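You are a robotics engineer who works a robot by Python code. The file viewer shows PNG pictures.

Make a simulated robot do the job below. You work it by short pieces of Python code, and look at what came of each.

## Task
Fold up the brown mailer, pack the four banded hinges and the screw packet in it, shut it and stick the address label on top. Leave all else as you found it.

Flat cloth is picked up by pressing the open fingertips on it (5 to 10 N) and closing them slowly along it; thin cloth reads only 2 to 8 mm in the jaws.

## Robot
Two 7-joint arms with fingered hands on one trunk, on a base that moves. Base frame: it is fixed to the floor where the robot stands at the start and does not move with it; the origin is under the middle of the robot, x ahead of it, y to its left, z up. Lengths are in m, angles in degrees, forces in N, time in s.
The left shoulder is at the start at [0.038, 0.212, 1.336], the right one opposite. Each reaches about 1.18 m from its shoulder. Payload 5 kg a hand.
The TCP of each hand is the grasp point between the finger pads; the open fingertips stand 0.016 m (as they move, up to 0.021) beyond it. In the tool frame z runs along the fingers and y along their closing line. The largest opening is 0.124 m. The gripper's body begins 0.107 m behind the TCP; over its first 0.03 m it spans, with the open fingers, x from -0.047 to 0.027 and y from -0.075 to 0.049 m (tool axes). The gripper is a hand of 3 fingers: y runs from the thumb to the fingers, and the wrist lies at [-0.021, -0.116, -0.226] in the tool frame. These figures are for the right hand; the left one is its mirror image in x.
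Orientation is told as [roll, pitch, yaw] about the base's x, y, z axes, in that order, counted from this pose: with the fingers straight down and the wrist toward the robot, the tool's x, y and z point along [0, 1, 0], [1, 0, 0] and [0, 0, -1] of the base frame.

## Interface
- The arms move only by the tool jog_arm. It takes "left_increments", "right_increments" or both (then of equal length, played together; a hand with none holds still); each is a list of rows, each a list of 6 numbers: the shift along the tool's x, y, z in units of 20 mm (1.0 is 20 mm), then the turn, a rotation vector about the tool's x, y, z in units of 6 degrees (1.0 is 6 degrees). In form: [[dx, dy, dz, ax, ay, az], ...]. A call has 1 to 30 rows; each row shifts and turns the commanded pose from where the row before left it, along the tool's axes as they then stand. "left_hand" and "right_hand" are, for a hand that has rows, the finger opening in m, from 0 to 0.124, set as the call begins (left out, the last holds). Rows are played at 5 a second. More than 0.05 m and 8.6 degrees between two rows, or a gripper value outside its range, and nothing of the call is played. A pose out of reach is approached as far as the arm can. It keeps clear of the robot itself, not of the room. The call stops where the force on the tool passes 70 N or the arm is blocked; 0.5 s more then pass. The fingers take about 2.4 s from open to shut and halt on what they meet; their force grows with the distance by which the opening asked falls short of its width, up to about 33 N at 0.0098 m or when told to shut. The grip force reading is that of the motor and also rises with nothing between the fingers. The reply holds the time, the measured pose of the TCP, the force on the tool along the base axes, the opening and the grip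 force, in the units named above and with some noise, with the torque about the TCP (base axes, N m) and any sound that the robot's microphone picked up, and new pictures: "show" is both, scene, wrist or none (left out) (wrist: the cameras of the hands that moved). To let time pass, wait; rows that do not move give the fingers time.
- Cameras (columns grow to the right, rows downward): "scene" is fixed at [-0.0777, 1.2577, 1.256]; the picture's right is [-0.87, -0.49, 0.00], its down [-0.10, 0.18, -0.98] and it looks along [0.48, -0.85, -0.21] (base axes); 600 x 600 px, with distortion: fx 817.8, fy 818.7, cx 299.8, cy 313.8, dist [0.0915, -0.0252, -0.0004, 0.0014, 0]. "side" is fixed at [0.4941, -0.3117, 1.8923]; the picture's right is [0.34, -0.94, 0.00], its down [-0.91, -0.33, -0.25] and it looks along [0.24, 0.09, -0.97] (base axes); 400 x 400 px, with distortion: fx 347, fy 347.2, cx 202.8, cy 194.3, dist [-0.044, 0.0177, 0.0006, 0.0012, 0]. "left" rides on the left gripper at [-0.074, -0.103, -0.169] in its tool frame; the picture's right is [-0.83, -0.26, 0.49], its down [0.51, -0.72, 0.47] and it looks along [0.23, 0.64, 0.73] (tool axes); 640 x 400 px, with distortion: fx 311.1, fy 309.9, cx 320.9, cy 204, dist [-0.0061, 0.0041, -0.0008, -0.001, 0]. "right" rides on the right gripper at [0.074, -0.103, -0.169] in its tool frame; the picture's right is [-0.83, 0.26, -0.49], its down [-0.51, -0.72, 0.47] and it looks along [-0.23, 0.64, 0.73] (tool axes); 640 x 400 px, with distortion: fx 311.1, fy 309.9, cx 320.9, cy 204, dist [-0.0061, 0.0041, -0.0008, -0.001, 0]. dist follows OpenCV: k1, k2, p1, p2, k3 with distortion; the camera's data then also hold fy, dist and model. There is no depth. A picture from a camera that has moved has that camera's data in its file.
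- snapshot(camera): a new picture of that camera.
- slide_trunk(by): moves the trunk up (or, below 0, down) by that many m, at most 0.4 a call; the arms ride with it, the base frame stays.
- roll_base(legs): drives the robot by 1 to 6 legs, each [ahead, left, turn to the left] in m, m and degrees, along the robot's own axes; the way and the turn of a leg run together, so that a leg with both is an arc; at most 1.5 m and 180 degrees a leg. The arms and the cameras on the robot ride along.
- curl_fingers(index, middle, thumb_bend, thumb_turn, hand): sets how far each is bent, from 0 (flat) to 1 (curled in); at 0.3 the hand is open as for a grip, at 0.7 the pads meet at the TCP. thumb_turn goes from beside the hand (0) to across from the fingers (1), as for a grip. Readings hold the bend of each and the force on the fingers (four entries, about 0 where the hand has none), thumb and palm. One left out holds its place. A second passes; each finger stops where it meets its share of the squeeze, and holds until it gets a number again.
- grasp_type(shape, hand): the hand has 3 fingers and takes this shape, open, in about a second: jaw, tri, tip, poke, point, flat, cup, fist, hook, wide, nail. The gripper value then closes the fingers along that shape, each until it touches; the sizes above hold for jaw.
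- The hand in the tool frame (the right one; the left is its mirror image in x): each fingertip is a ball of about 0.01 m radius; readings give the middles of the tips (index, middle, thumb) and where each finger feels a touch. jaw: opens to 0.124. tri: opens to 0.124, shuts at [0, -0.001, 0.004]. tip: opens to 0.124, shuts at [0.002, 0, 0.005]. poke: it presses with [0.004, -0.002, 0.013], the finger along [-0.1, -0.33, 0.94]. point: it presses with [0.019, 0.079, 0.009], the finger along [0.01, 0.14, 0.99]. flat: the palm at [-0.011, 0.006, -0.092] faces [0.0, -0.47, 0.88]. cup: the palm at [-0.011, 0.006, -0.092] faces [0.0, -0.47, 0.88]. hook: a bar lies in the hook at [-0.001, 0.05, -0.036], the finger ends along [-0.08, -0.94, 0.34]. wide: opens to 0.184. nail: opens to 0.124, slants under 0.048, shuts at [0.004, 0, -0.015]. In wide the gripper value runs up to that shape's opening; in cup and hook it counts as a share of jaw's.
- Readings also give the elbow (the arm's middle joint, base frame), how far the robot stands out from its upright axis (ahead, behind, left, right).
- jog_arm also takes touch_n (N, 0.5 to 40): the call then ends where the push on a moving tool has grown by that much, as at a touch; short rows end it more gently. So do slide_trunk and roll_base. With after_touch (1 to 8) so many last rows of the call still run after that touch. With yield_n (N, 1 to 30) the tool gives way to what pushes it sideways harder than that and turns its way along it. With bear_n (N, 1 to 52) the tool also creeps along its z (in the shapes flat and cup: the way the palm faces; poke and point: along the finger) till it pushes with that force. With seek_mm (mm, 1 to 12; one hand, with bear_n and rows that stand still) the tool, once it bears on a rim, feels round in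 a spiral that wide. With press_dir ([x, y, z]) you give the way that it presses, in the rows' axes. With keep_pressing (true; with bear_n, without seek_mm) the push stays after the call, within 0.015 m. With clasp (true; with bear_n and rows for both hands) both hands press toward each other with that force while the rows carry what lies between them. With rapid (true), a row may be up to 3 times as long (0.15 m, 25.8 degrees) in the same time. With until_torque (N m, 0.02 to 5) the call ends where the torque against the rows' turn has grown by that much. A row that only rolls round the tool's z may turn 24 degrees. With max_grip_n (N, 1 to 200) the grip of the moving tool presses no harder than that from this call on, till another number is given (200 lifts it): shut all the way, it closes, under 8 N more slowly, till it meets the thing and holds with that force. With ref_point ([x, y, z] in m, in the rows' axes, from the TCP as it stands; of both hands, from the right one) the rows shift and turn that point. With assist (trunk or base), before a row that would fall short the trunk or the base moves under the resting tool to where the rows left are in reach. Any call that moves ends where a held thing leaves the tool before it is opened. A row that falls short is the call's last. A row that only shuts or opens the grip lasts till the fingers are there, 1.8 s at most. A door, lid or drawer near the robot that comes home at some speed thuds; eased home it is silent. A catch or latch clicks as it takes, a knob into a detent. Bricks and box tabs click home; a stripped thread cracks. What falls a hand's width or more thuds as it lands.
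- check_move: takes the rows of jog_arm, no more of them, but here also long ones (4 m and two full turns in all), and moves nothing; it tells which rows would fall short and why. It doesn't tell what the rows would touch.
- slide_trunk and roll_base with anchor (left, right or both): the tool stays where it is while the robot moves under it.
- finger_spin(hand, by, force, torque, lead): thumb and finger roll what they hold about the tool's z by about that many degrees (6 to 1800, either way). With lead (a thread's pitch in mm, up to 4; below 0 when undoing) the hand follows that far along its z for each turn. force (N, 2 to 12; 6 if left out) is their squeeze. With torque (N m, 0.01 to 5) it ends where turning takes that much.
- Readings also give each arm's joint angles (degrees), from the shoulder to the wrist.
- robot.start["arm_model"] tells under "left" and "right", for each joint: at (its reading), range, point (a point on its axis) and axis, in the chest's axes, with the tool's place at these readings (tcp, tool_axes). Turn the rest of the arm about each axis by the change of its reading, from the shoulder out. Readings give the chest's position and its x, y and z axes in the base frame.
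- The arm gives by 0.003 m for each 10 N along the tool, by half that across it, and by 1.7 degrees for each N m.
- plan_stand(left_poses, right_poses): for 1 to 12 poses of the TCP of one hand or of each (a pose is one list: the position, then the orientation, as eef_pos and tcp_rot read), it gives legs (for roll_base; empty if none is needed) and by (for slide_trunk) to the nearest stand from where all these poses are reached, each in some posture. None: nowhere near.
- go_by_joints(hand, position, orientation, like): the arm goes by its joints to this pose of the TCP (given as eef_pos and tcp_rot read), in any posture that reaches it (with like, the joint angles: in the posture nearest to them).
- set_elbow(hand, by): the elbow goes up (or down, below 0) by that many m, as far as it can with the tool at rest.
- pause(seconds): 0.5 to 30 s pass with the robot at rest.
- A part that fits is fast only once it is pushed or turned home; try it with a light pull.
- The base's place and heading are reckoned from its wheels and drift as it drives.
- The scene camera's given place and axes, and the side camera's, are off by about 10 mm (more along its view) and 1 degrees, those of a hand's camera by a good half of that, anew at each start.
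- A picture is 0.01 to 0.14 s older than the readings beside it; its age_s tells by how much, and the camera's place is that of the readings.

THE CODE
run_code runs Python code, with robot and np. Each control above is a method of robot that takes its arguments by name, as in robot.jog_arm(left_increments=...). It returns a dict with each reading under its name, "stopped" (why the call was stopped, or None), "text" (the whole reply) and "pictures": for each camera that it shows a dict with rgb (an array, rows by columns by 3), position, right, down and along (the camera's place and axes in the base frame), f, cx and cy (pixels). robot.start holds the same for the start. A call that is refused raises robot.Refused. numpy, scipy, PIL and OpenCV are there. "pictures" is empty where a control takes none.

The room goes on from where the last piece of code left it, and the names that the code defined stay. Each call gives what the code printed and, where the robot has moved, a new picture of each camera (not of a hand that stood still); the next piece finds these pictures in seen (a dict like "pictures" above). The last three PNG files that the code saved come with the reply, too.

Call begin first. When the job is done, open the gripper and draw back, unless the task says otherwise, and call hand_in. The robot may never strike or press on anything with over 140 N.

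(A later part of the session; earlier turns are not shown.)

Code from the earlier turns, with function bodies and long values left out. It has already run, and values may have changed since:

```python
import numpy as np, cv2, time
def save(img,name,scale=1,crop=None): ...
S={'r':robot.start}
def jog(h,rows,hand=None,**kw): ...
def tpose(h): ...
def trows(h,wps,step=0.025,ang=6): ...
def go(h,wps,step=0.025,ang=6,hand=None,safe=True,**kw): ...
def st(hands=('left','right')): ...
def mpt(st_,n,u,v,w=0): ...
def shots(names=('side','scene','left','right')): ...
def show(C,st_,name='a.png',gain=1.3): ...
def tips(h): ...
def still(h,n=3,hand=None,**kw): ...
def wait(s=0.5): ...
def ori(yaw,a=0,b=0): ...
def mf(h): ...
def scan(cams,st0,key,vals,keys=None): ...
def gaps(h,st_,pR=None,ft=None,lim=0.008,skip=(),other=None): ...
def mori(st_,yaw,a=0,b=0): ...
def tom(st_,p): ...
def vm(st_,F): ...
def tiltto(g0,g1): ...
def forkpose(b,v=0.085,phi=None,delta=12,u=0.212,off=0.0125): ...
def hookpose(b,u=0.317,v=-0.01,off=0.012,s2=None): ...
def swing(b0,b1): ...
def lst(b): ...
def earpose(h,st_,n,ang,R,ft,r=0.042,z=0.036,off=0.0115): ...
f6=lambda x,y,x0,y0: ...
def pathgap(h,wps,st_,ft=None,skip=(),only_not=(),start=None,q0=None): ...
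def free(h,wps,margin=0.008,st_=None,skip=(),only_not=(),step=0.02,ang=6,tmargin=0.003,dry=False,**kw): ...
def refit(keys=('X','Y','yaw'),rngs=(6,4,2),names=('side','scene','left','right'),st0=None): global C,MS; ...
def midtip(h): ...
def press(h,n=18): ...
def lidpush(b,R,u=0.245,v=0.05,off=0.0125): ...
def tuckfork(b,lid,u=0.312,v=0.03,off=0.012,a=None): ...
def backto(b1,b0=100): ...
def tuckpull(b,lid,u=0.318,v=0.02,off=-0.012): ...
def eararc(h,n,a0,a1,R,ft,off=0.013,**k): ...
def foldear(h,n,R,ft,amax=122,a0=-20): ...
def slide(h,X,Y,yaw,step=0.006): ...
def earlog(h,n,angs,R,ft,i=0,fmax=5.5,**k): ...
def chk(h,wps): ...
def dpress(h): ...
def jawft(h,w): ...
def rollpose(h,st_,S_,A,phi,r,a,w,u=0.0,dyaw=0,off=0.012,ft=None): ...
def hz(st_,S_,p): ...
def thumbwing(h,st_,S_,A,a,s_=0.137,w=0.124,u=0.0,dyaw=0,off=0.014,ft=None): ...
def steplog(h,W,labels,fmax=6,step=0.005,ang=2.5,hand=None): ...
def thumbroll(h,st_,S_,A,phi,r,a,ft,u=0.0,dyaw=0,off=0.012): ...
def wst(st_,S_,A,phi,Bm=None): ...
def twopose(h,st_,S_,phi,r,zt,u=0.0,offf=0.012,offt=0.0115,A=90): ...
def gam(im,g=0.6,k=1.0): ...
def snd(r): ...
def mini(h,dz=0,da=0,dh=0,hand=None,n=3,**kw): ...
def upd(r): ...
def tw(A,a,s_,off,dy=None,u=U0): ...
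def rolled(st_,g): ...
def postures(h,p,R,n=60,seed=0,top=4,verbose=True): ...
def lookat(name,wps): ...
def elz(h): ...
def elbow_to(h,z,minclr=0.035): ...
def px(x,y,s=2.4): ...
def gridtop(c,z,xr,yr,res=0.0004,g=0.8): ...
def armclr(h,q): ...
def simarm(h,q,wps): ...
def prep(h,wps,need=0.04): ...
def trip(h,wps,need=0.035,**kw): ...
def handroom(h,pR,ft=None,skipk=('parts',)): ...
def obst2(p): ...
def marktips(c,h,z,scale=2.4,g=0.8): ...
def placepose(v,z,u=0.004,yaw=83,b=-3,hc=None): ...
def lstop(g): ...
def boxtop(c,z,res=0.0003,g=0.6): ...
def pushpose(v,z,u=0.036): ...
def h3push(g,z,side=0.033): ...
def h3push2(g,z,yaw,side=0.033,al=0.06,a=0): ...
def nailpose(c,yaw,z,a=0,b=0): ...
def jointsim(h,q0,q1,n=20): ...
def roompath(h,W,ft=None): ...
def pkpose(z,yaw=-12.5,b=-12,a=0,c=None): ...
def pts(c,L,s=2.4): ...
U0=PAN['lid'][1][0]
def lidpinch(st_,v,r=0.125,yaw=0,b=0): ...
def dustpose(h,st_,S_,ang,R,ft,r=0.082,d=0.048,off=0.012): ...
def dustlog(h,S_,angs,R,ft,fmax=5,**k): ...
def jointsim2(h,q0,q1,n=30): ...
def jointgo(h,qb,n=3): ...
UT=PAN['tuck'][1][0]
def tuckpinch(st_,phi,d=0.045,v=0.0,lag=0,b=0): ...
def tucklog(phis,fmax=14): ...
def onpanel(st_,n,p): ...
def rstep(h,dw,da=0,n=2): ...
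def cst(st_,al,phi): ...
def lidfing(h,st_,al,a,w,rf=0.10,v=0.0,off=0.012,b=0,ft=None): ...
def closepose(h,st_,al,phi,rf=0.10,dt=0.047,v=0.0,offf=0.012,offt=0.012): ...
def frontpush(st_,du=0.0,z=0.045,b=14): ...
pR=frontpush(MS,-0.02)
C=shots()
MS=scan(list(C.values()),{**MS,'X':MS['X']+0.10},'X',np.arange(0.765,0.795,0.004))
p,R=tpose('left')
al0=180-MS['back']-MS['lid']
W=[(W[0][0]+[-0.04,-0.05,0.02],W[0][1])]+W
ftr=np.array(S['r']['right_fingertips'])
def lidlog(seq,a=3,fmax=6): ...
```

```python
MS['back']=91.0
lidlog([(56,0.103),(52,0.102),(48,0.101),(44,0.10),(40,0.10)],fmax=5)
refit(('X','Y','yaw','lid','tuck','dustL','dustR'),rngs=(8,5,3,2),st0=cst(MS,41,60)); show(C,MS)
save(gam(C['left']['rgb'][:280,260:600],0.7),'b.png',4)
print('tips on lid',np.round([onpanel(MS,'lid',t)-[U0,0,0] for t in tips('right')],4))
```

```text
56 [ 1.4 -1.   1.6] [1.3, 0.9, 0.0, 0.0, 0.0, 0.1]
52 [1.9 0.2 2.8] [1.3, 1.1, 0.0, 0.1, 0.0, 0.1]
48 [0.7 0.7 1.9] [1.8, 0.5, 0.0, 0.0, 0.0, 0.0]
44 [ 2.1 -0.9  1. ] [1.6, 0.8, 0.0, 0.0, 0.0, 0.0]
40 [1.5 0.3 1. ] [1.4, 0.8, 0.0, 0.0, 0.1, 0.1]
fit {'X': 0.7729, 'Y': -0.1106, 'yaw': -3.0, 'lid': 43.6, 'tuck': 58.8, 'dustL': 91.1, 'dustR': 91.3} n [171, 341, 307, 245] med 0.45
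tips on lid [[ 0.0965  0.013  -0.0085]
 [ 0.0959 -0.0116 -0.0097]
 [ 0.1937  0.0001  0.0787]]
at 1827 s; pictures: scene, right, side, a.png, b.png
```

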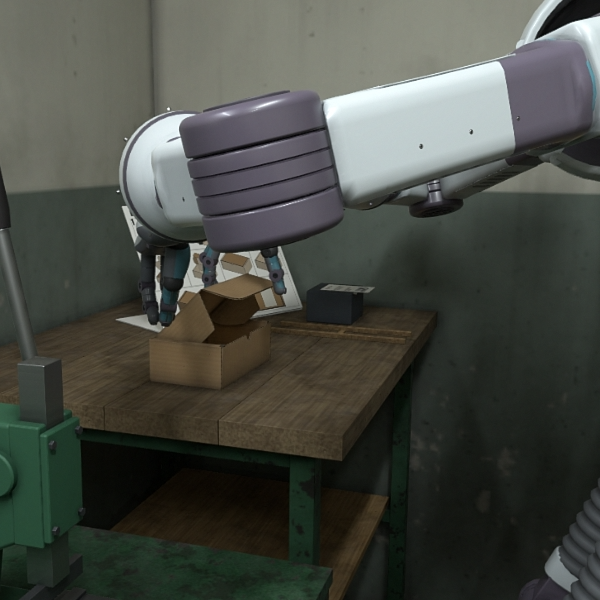

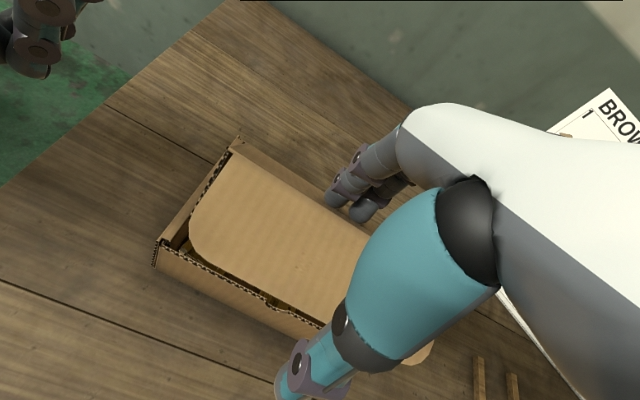

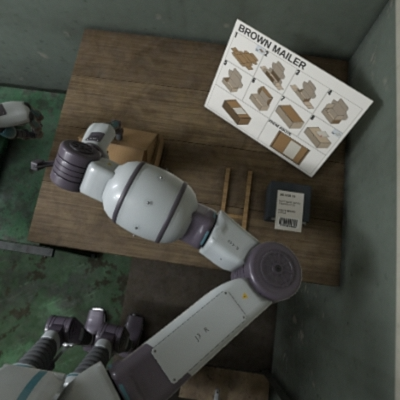

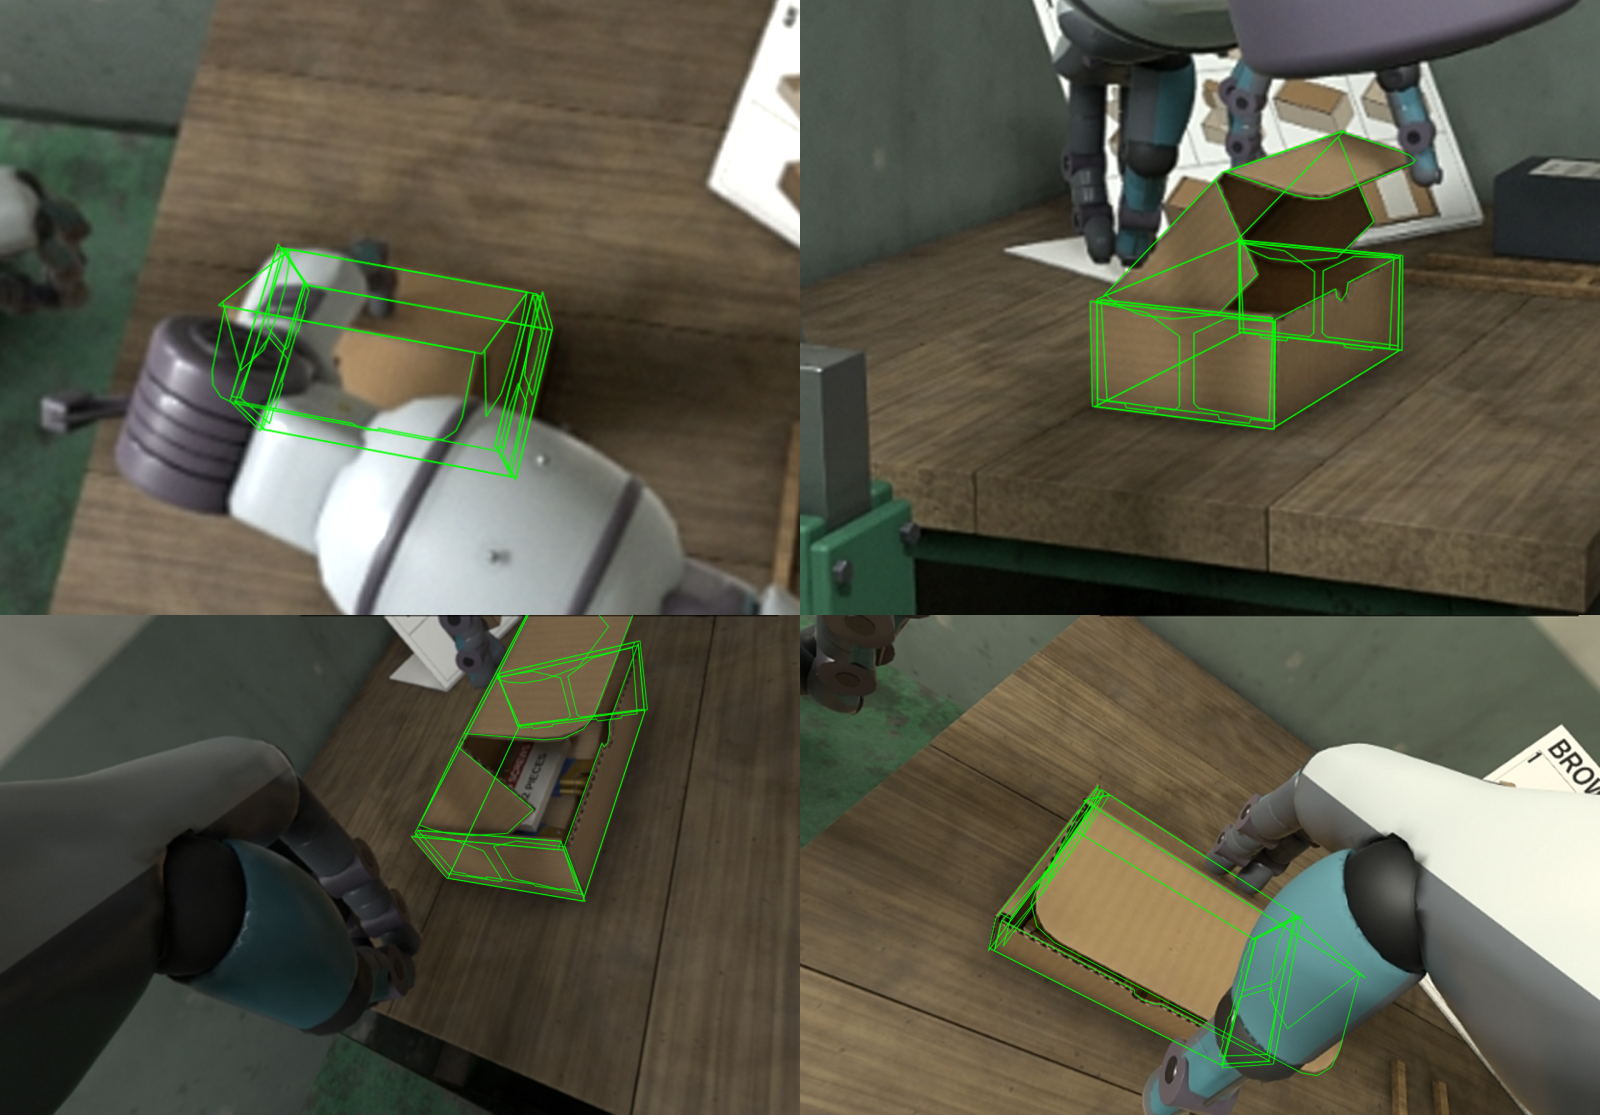

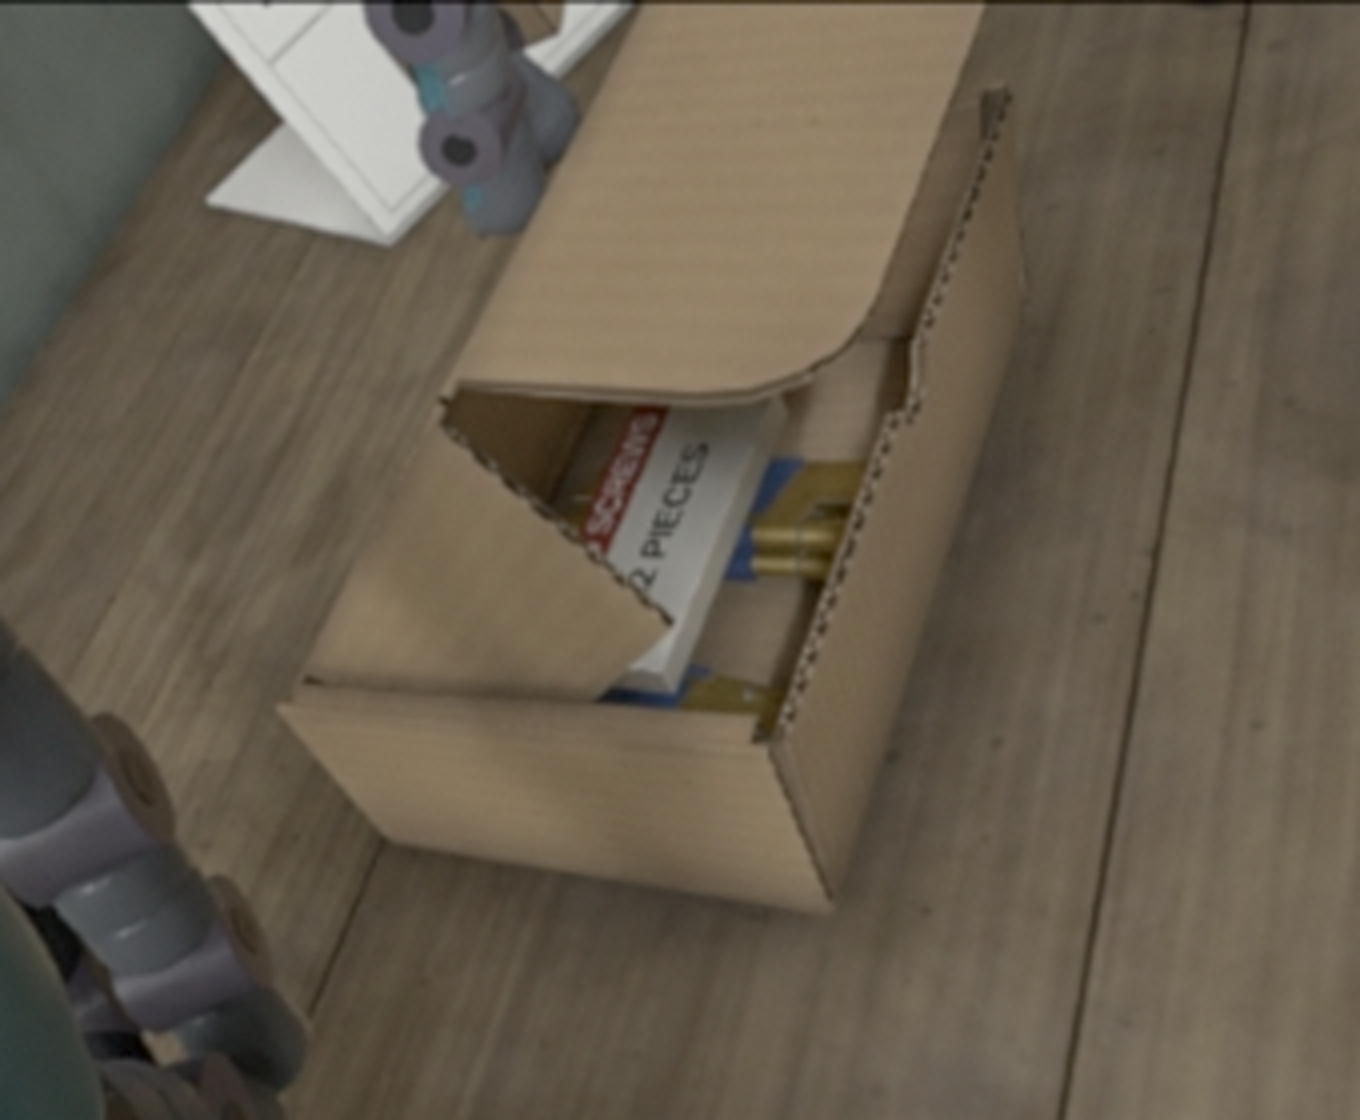

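```python
def goh(h,pR,w,n=3,**kw):
    p,R=tpose(h); rows=trows(h,[pR],0.005,2.5)
    while len(rows)<n: rows=trows(h,[pR],np.linalg.norm(pR[0]-p)/n+1e-5,2.5); break
    return jog(h,rows+[[0.0]*6],hand=w,**kw)
r=go('right',[lidfing('right',MS,43,12,0.11,rf=0.099,off=0.0095,ft=ftr)],step=0.004,ang=2.5,safe=False); print(np.round(vm(MS,mf('right')),1))
for w in (0.10,0.09,0.08,0.07,0.06):
    r=goh('right',lidfing('right',MS,42,12,w,rf=0.099,off=0.0095),w,max_grip_n=16)
    print(w,S['r']['right_grip_width'],np.round(vm(MS,mf('right')),1),S['r']['right_finger forces'])
    if r['stopped'] or S['r']['right_finger forces'][4]>2: break
refit(('X','Y','yaw','lid','tuck'),rngs=(6,4,2),st0=cst(MS,42,59)); show(C,MS)
def contacts(h='right'):
    t=tips(h); print('fingers on lid',np.round(onpanel(MS,'lid',(t[0]+t[1])/2)-[U0,0,0],4),'thumb on tuck',np.round(onpanel(MS,'tuck',t[2])-[UT,0,0],4),'alpha %.1f'%(180-MS['back']-MS['lid']),'tip',np.round(tom(MS,mpt(MS,'tuck',0.334,0)),4))
contacts()
```

```text
[1.8 1.  0.6]
0.1 0.1078 [ 1.6 -0.6  0.7] [1.7, 0.2, 0.0, 0.0, 0.0, 0.0]
0.09 0.106 [-0.2  0.2  2. ] [1.3, 0.0, 0.1, 0.0, 0.0, 0.0]
0.08 0.1048 [-0.1 -0.2  0.9] [1.5, 0.0, 0.1, 0.1, 0.0, 0.0]
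0.07 0.1048 [0.4 0.1 1.8] [1.2, 0.0, 0.0, 0.1, 0.1, 0.0]
0.06 0.1048 [0.7 0.6 1. ] [1.6, 0.0, 0.1, 0.1, 0.0, 0.0]
fit {'X': 0.7711, 'Y': -0.1114, 'yaw': -3.3, 'lid': 42.2, 'tuck': 58.4} n [74, 350, 324, 176] med 0.49
fingers on lid [ 0.0832  0.0013 -0.0114] thumb on tuck [ 0.0727  0.0046 -0.0136] alpha 46.8 tip [-0.0883 -0.      0.1556]
at 1833 s; pictures: scene, right, side, a.png
```

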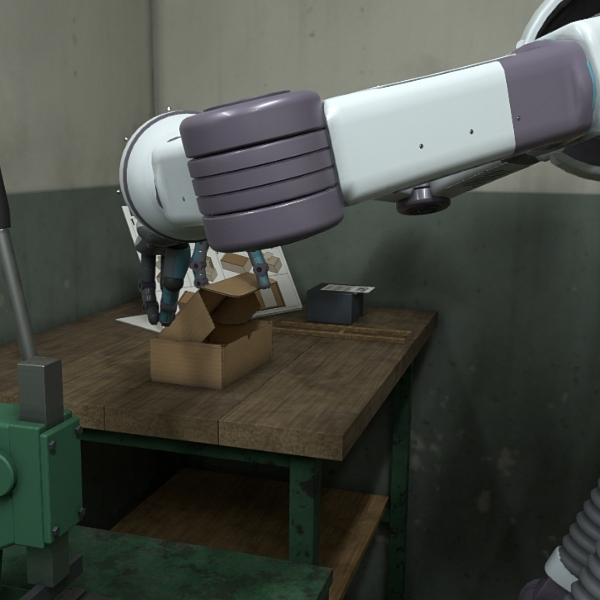

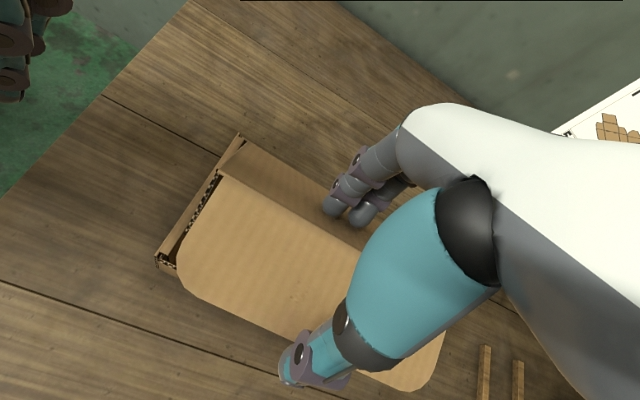

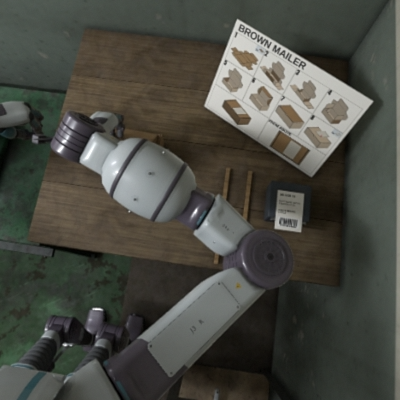

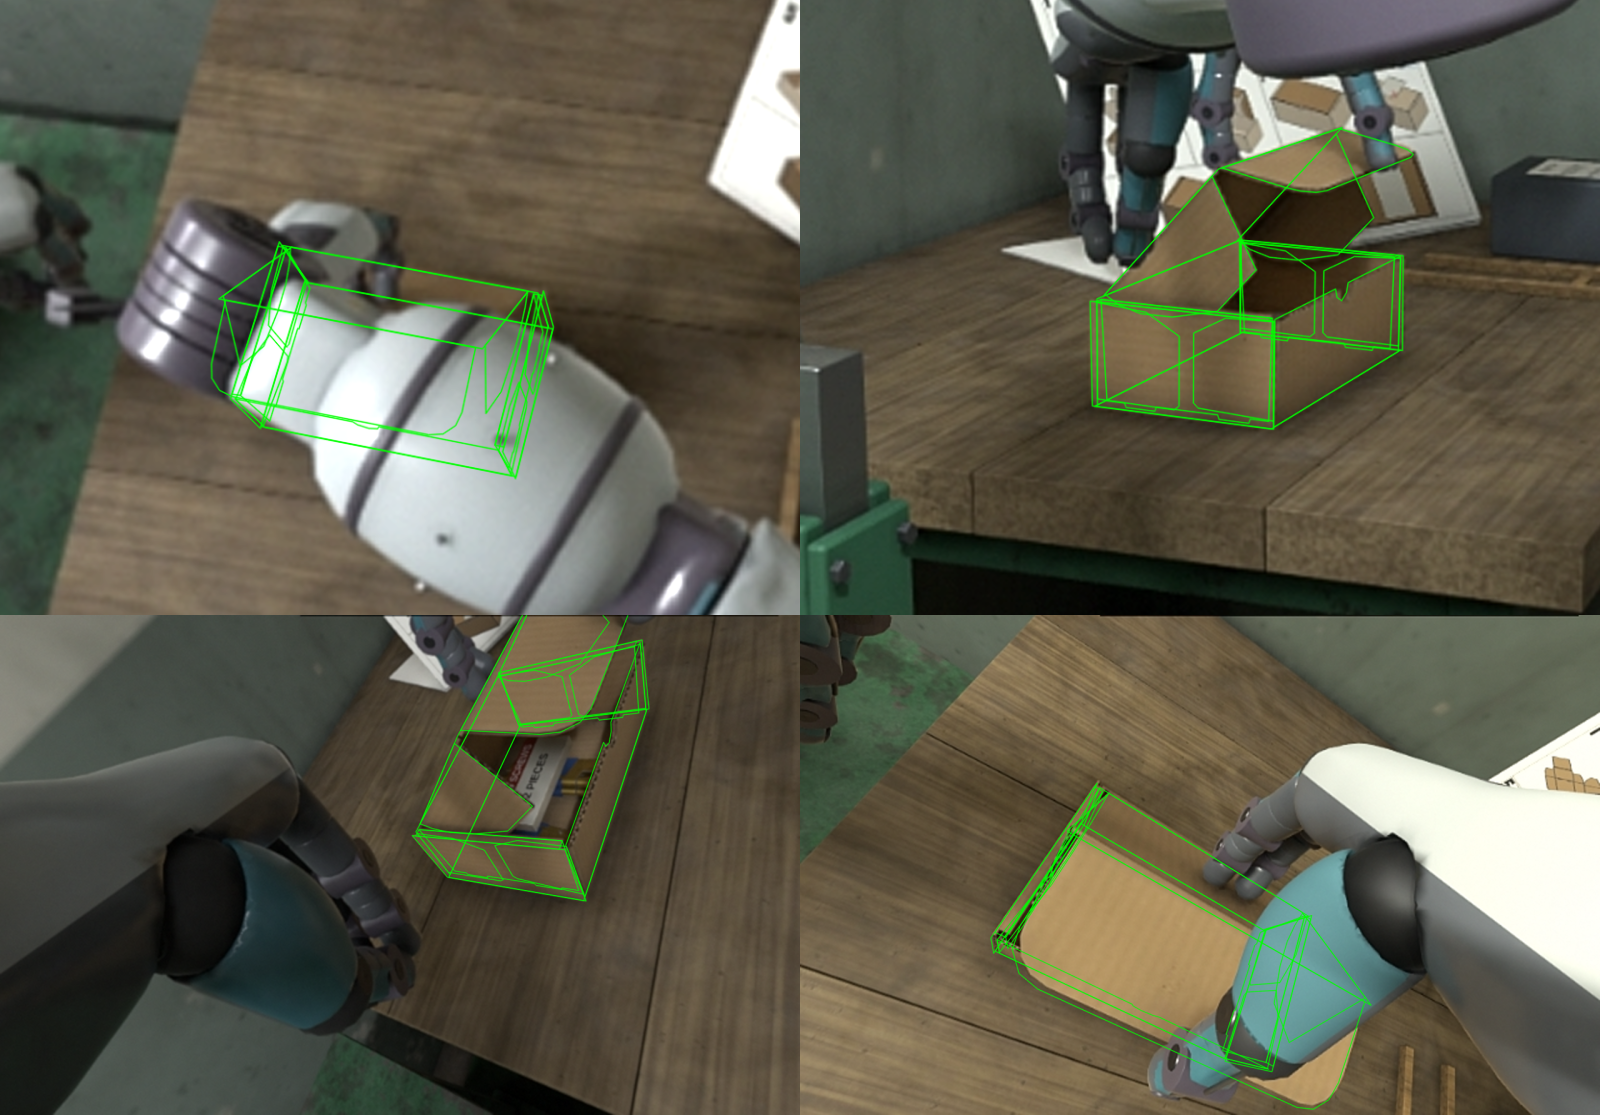

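```python
r=S['r']; print(r['text'][:1500]); print(r['right_fingertips'],r['right_bend'])
wait(1.5); r=S['r']; print(r['right_fingertips'],r['right_bend'],r['right_grip_width'],r['right_grip_force'],r['right_finger forces'])
```

```text
t: 1833.4
left_eef_pos: [0.7134, 0.2742, 0.9995]
left_tcp_rot: [-0.1, -5.1, -36.0]
left_force: [-1.1, 0.0, 0.0]
left_wrist_torque: [0.01, 0.0, 0.03]
left_grip_width: 0.0
left_grip_force: 8.0
left_shape: jaw
left_bend: [0.71, 0.71, 0.7, 1.0]
left_finger forces: [0.1, 0.0, 0.1, 0.0, 0.1, 0.1]
left_fingertips: [[-0.0083, 0.0053, 0.005], [0.0156, 0.0024, 0.004], [-0.0003, -0.0092, 0.0031]]
left_joint angles: [85.5, 55.7, -80.1, 115.6, 66.5, -47.1, 14.9]
left_elbow: [0.2921, 0.6714, 1.2354]
right_eef_pos: [0.7366, 0.0527, 1.0131]
right_tcp_rot: [-0.1, 11.7, 8.9]
right_force: [0.6, 0.7, 1.0]
right_wrist_torque: [0.01, -0.11, 0.02]
right_grip_width: 0.1048
right_grip_force: 5.0
right_shape: jaw
right_bend: [0.39, 0.37, 0.36, 0.98]
right_finger forces: [1.6, 0.0, 0.1, 0.1, 0.0, 0.0]
right_fingertips: [[0.0076, 0.0574, 0.0055], [-0.015, 0.0597, 0.0051], [-0.0003, -0.0568, 0.005]]
right_touch: [[0.0079, 0.0527, 0.0127], -, -]
right_joint angles: [78.5, 44.1, -67.0, 118.6, 49.9, -93.3, 69.0]
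right_elbow: [0.5749, -0.4047, 1.1801]
right joints allow a turn about the tool's z of: [120.0, -230.0]
trunk travel left (down, up): [-0.52, 0.044]
robot x, y, heading: [0.1016, 0.0292, 12.4]
stands out: [0.726, 0.26, 0.67, 0.609]
chest position: [0.1181, 0.0327, 1.3411]
chest axes: [[0.9383, 0.2035, -0.2796], [-0.212, 0.9773, 0.0], [0.2732, 0.0593, 0.9601]]
stops so far: 3, the hardest at 76 N
[[0.0076, 0.0574, 0.0055], [-0.015, 0.0597, 0.0051], [-0.0003, -0.0568, 0.005]] [0.39, 0.37, 0.36, 0.98]
[[0.0076, 0.0574, 0.0055], [-0.015, 0.0597, 0.0051], [-0.0003, -0.0568, 0.005]] [0.39, 0.37, 0.36, 0.98] 0.1048 4.7 [1.5, 0.1, 0.0, 0.1, 0.1, 0.1]
at 1837 s; pictures: scene, side
```

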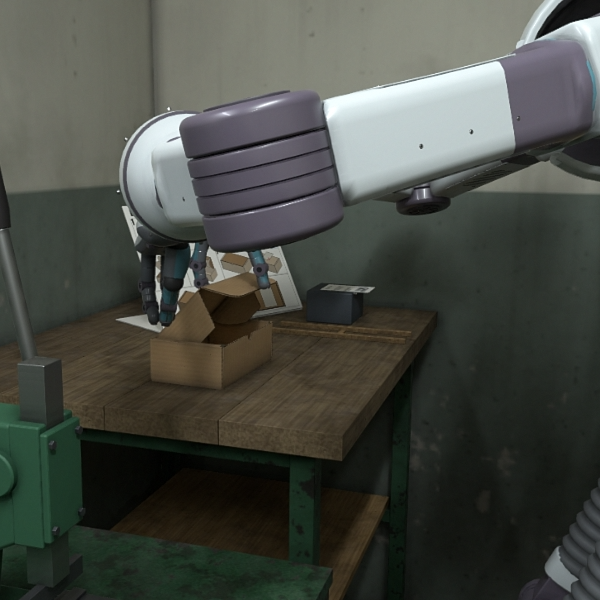

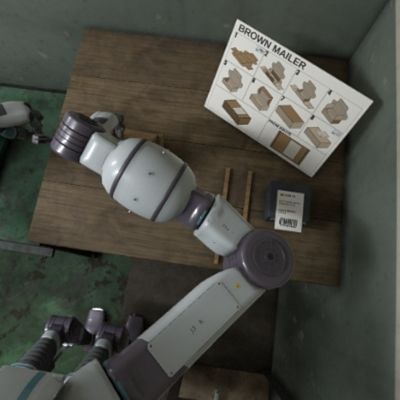

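```python
fr=lambda: np.array(S['r']['right_fingertips'])
r=go('right',[lidfing('right',MS,42,12,None,rf=0.097,off=0.011,ft=fr())],step=0.003,ang=2.5,safe=False); print(np.round(vm(MS,mf('right')),1),S['r']['right_finger forces'])
refit(('X','Y','yaw','lid','tuck'),rngs=(6,4,2),st0=cst(MS,42,58.5)); contacts()
for tb in (0.48,0.58):
    upd(robot.curl_fingers(thumb_bend=tb,hand='right')); wait(0.5); print(tb,fr().tolist(),S['r']['right_finger forces'],S['r']['right_bend']); contacts()
refit(('X','Y','yaw','lid','tuck'),rngs=(6,4,2)); contacts(); show(C,MS)
```

```text
[ 1.5 -0.1 -0.4] [1.4, 0.1, 0.1, 0.0, 0.0, 0.1]
fit {'X': 0.7713, 'Y': -0.1112, 'yaw': -3.3, 'lid': 46.0, 'tuck': 59.5} n [89, 338, 342, 202] med 0.54
fingers on lid [ 0.0952  0.0005 -0.0083] thumb on tuck [ 0.078   0.0038 -0.0318] alpha 43.0 tip [-0.093  0.     0.144]
0.48 [[0.0078, 0.059, 0.0055], [-0.015, 0.0597, 0.0051], [0.0019, -0.0458, 0.0037]] [1.4, 0.0, 0.1, 0.0, 0.0, 0.1] [0.38, 0.37, 0.44, 0.98]
fingers on lid [ 0.0953  0.0005 -0.0082] thumb on tuck [ 0.0678  0.006  -0.0278] alpha 43.0 tip [-0.093  0.     0.144]
0.58 [[0.0078, 0.059, 0.0055], [-0.015, 0.0597, 0.0051], [0.0038, -0.0329, 0.0037]] [1.3, 0.0, 0.0, 0.1, 0.0, 0.0] [0.38, 0.37, 0.48, 0.99]
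fingers on lid [ 0.0953  0.0005 -0.0082] thumb on tuck [ 0.0565  0.0079 -0.0216] alpha 43.0 tip [-0.093  0.     0.144]
fit {'X': 0.7713, 'Y': -0.1112, 'yaw': -3.3, 'lid': 45.9, 'tuck': 58.9} n [89, 341, 345, 204] med 0.51
fingers on lid [ 0.0953  0.0005 -0.0082] thumb on tuck [ 0.0568  0.0079 -0.0209] alpha 43.1 tip [-0.0931 -0.      0.1448]
at 1844 s; pictures: scene, right, side, a.png
```

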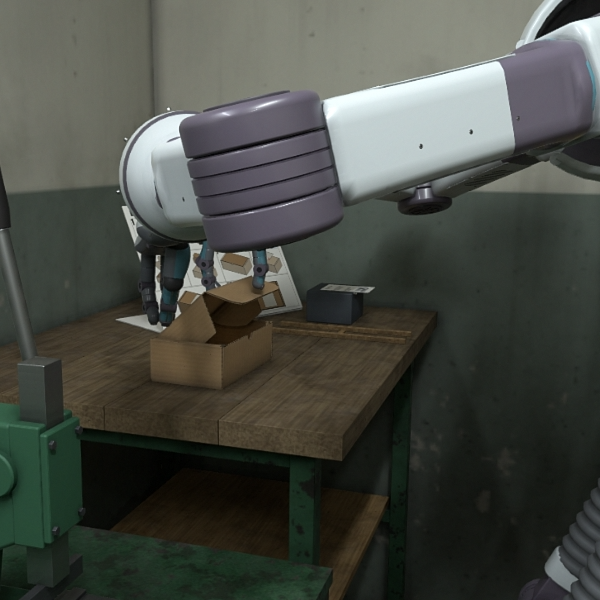

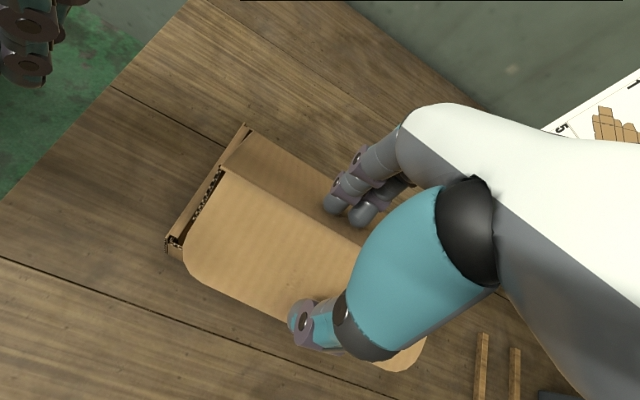

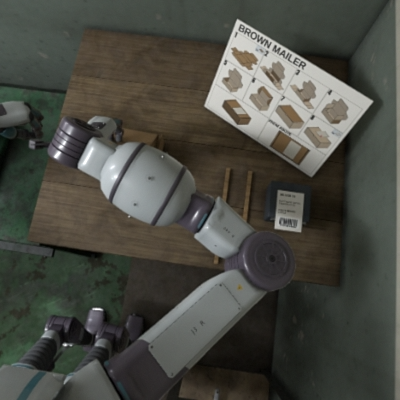

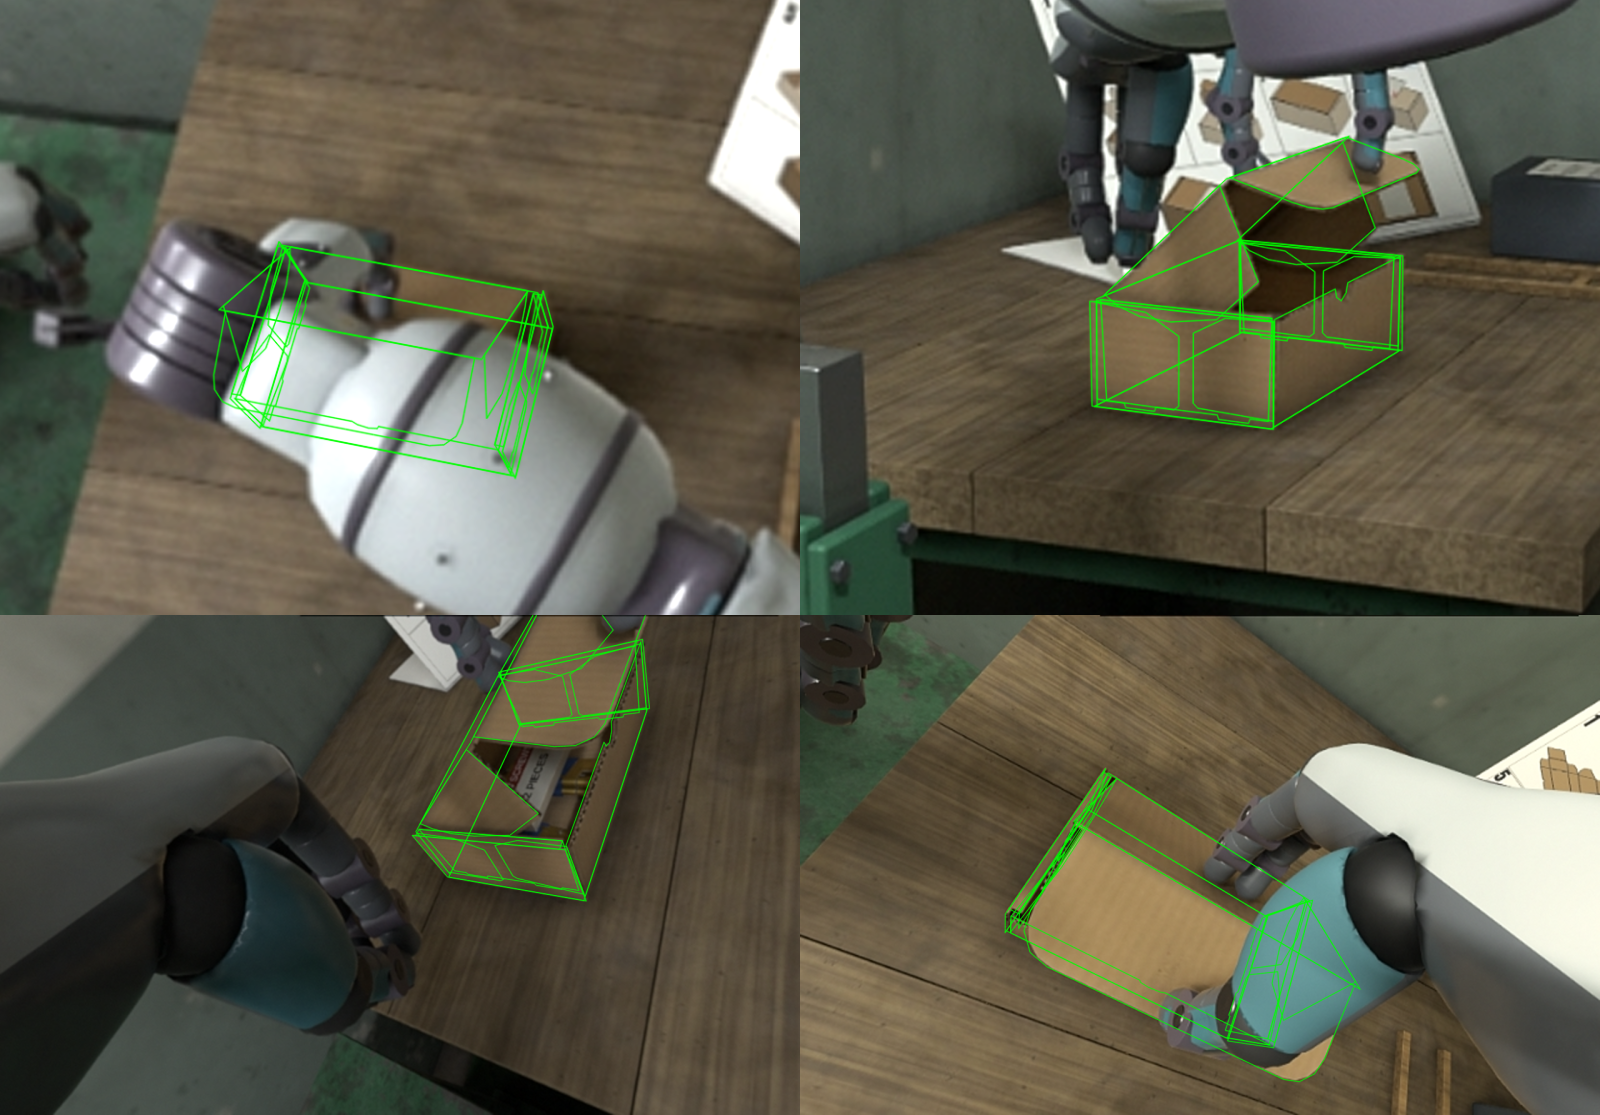

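```python
upd(robot.curl_fingers(thumb_bend=0.67,hand='right')); wait(0.5); print(fr().tolist(),S['r']['right_finger forces']); contacts()
def close2(st_,al,phi,dt,ft,offf=0.009,offt=0.0095,v=0.003):
    s2=cst(st_,al,phi); pt=mpt(s2,'tuck',UT+dt,v,-offt); e=(ft[0]+ft[1])/2-ft[2]; c=np.linalg.norm(e[1:])
    rs=np.arange(0.04,0.126,0.0005); rf=rs[np.argmin([abs(np.linalg.norm(mpt(s2,'lid',U0+r_,v,-offf)-pt)-c) for r_ in rs])]
    d=mpt(s2,'lid',U0+rf,v,-offf)-pt; a=-np.degrees(np.arctan2(d[2],np.linalg.norm(d[:2])))-np.degrees(np.arctan2(e[2],e[1])); R=mori(st_,0,a)
    return (pt-R@ft[2],R),round(rf,3),round(a,1)
def closelog(seq,ft=None,fmax=8):
    ft=fr() if ft is None else ft
    for al,ph,dt in seq:
        pR,rf,a=close2(MS,al,ph,dt,ft); r=go('right',[pR],step=0.003,ang=2,safe=False); F=mf('right')
        print(al,ph,'rf',rf,'a',a,np.round(vm(MS,F),1),S['r']['right_finger forces'])
        if r['stopped'] or np.linalg.norm(F)>fmax or max(S['r']['right_finger forces'])>10: print('halt'); return False
    return True
closelog([(43,60,0.047),(43,67,0.047),(43,74,0.047),(42,81,0.047),(42,88,0.047)])
refit(('X','Y','yaw','lid','tuck'),rngs=(10,6,4,2),st0=cst(MS,42,86)); contacts(); show(C,MS)
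```

```text
[[0.0078, 0.059, 0.0055], [-0.015, 0.0597, 0.0051], [0.006, -0.0155, 0.0038]] [1.3, 0.1, 0.0, 0.1, 0.0, 0.0]
fingers on lid [ 0.0953  0.0005 -0.0082] thumb on tuck [ 0.0415  0.0101 -0.0126] alpha 43.1 tip [-0.0931 -0.      0.1448]
43 60 rf 0.1 a 4.9 [ 0.9 -0.   0.9] [1.0, 0.0, 0.1, 0.0, 0.1, 0.0]
43 67 rf 0.098 a 1.5 [-0.2  0.2  2.1] [0.3, 0.1, 0.1, 0.0, 1.3, 0.0]
STOP stopped in row 3 (right hand): the held thing left the tool; the commanded pose is now the measured one
43 74 rf 0.096 a -1.8 [-0.3 -1.2  1.6] [0.6, 0.0, 0.0, 0.0, 1.8, 0.2]
halt
fit {'X': 0.7705, 'Y': -0.1111, 'yaw': -3.5, 'lid': 45.8, 'tuck': 72.3} n [201, 337, 339, 298] med 0.43
fingers on lid [ 0.0985 -0.0065 -0.0099] thumb on tuck [ 0.0384 -0.0024 -0.0105] alpha 43.2 tip [-0.087   0.      0.1307]
at 1849 s; pictures: scene, right, side, a.png
```

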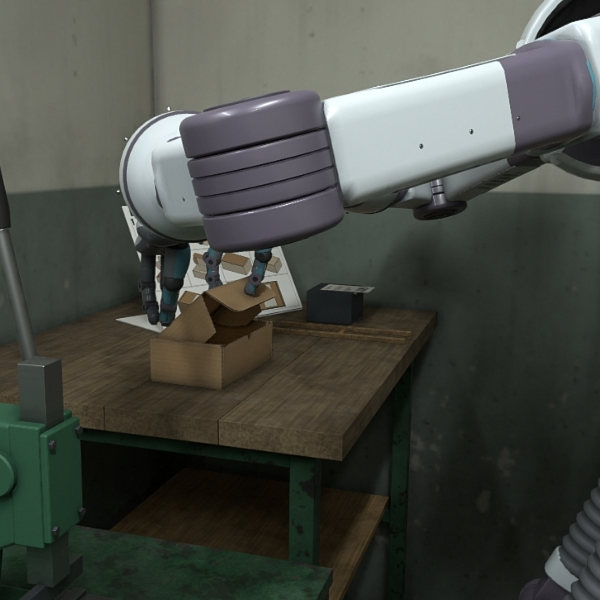

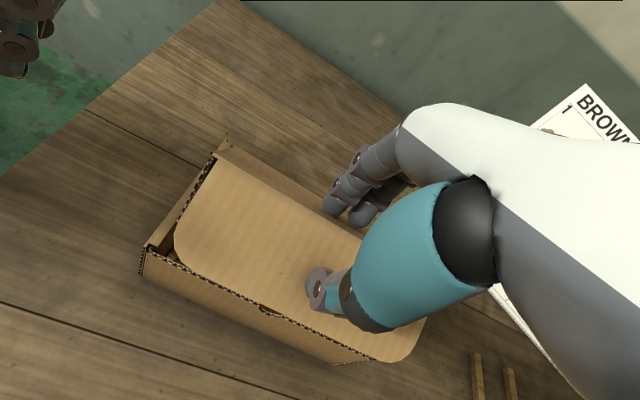

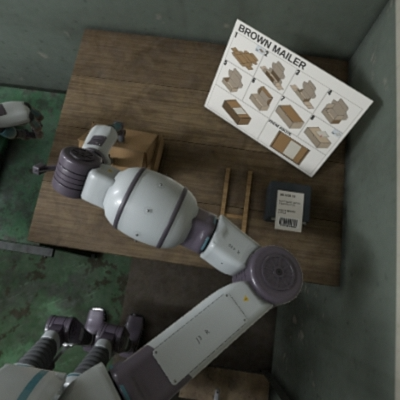

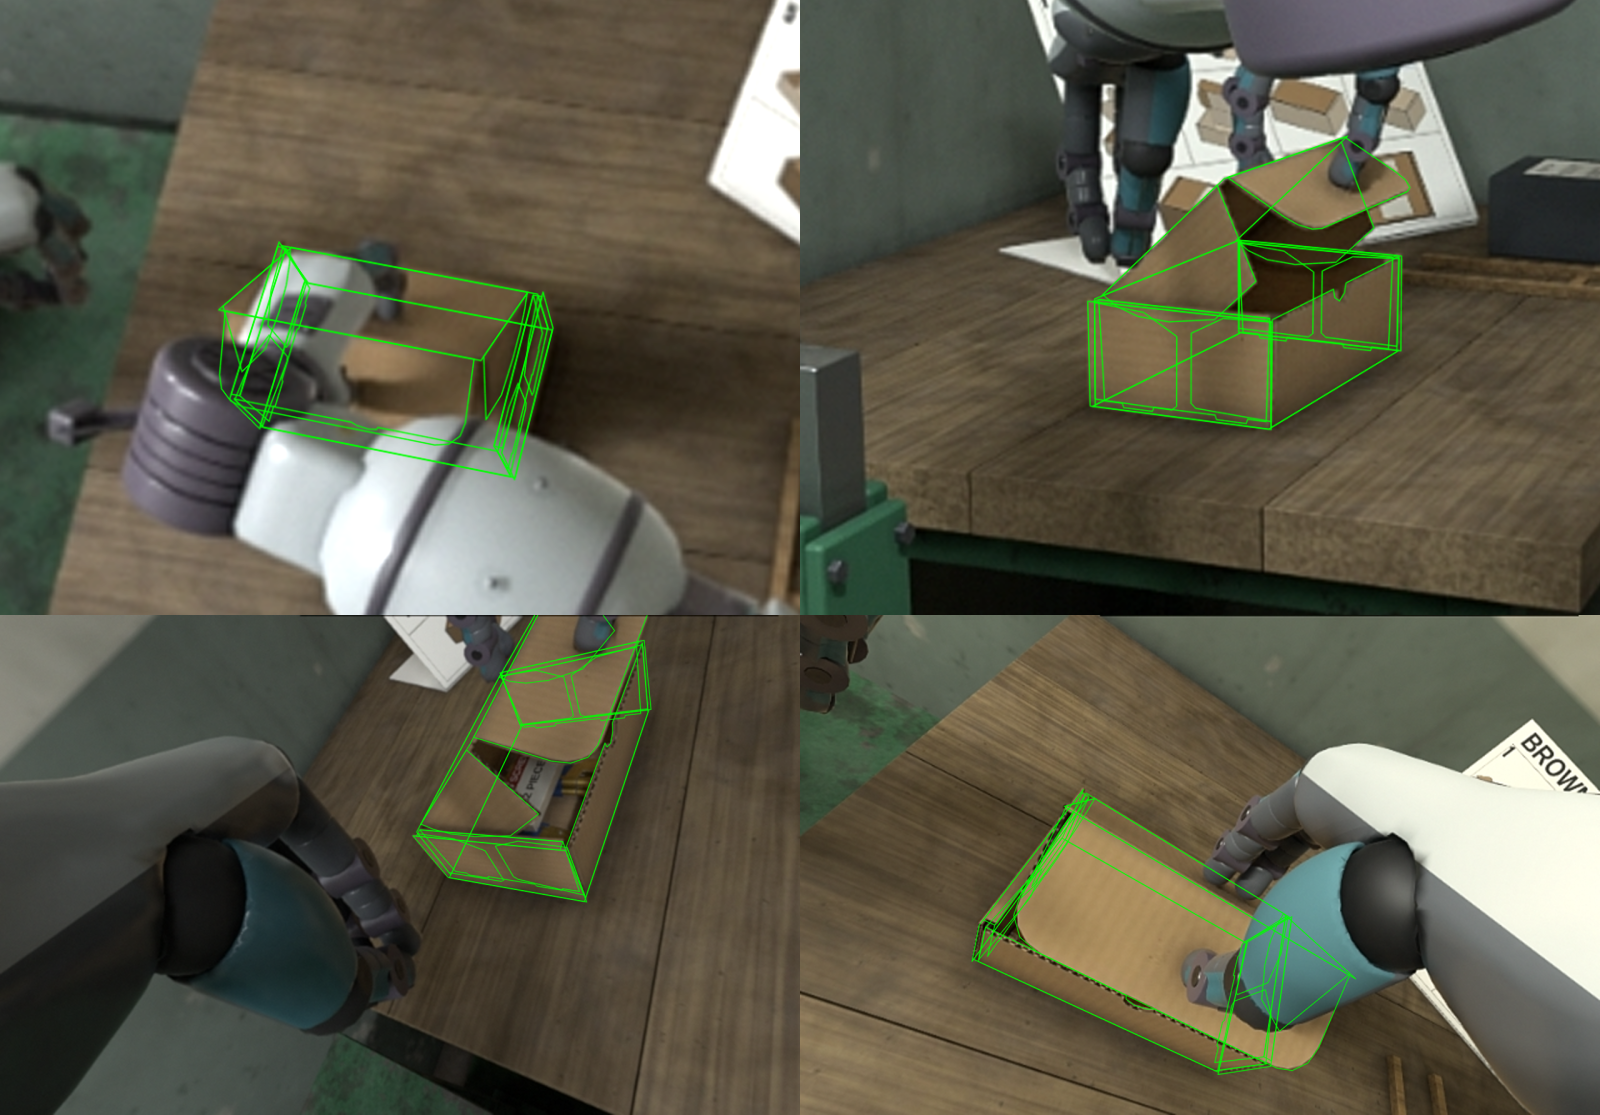

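```python
print(fr().tolist(),S['r']['right_bend'])
def closelog(seq,fmax=9):
    for al,ph,dt in seq:
        for tr in range(3):
            pR,rf,a=close2(MS,al,ph,dt,fr(),v=0.0); r=go('right',[pR],step=0.003,ang=2,safe=False)
            if not(r['stopped'] and 'left the tool' in r['stopped']): break
        F=mf('right'); print(al,ph,'rf',rf,'a',a,np.round(vm(MS,F),1),S['r']['right_finger forces'],fr()[:,1])
        if r['stopped'] or np.linalg.norm(F)>fmax or max(S['r']['right_finger forces'])>11: print('halt'); return False
    return True
closelog([(43,78,0.040),(42.5,84,0.040),(42,90,0.040),(42,96,0.040)])
refit(('X','Y','yaw','lid','tuck','back'),rngs=(10,6,4,2),st0=cst(MS,42,95)); contacts(); show(C,MS)
```

```text
[[0.0085, 0.0567, 0.0059], [-0.015, 0.0597, 0.0051], [0.0011, -0.0087, 0.0021]] [0.39, 0.37, 0.7, 1.0]
STOP stopped in row 2 (right hand): the held thing left the tool; the commanded pose is now the measured one
STOP stopped in row 2 (right hand): the held thing left the tool; the commanded pose is now the measured one
STOP stopped in row 2 (right hand): the held thing left the tool; the commanded pose is now the measured one
43 78 rf 0.085 a 4.2 [-0.7  0.1  1.1] [0.3, 0.1, 0.0, 0.1, 1.4, 0.0] [ 0.0567  0.0597 -0.0179]
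halt
fit {'X': 0.7715, 'Y': -0.1118, 'yaw': -3.3, 'lid': 46.6, 'tuck': 73.4, 'back': 90.9} n [255, 336, 337, 292] med 0.46
fingers on lid [ 0.0984 -0.0038 -0.0105] thumb on tuck [ 0.0476  0.0001 -0.0122] alpha 42.5 tip [-0.0868 -0.      0.128 ]
at 1853 s; pictures: scene, right, side, a.png
```

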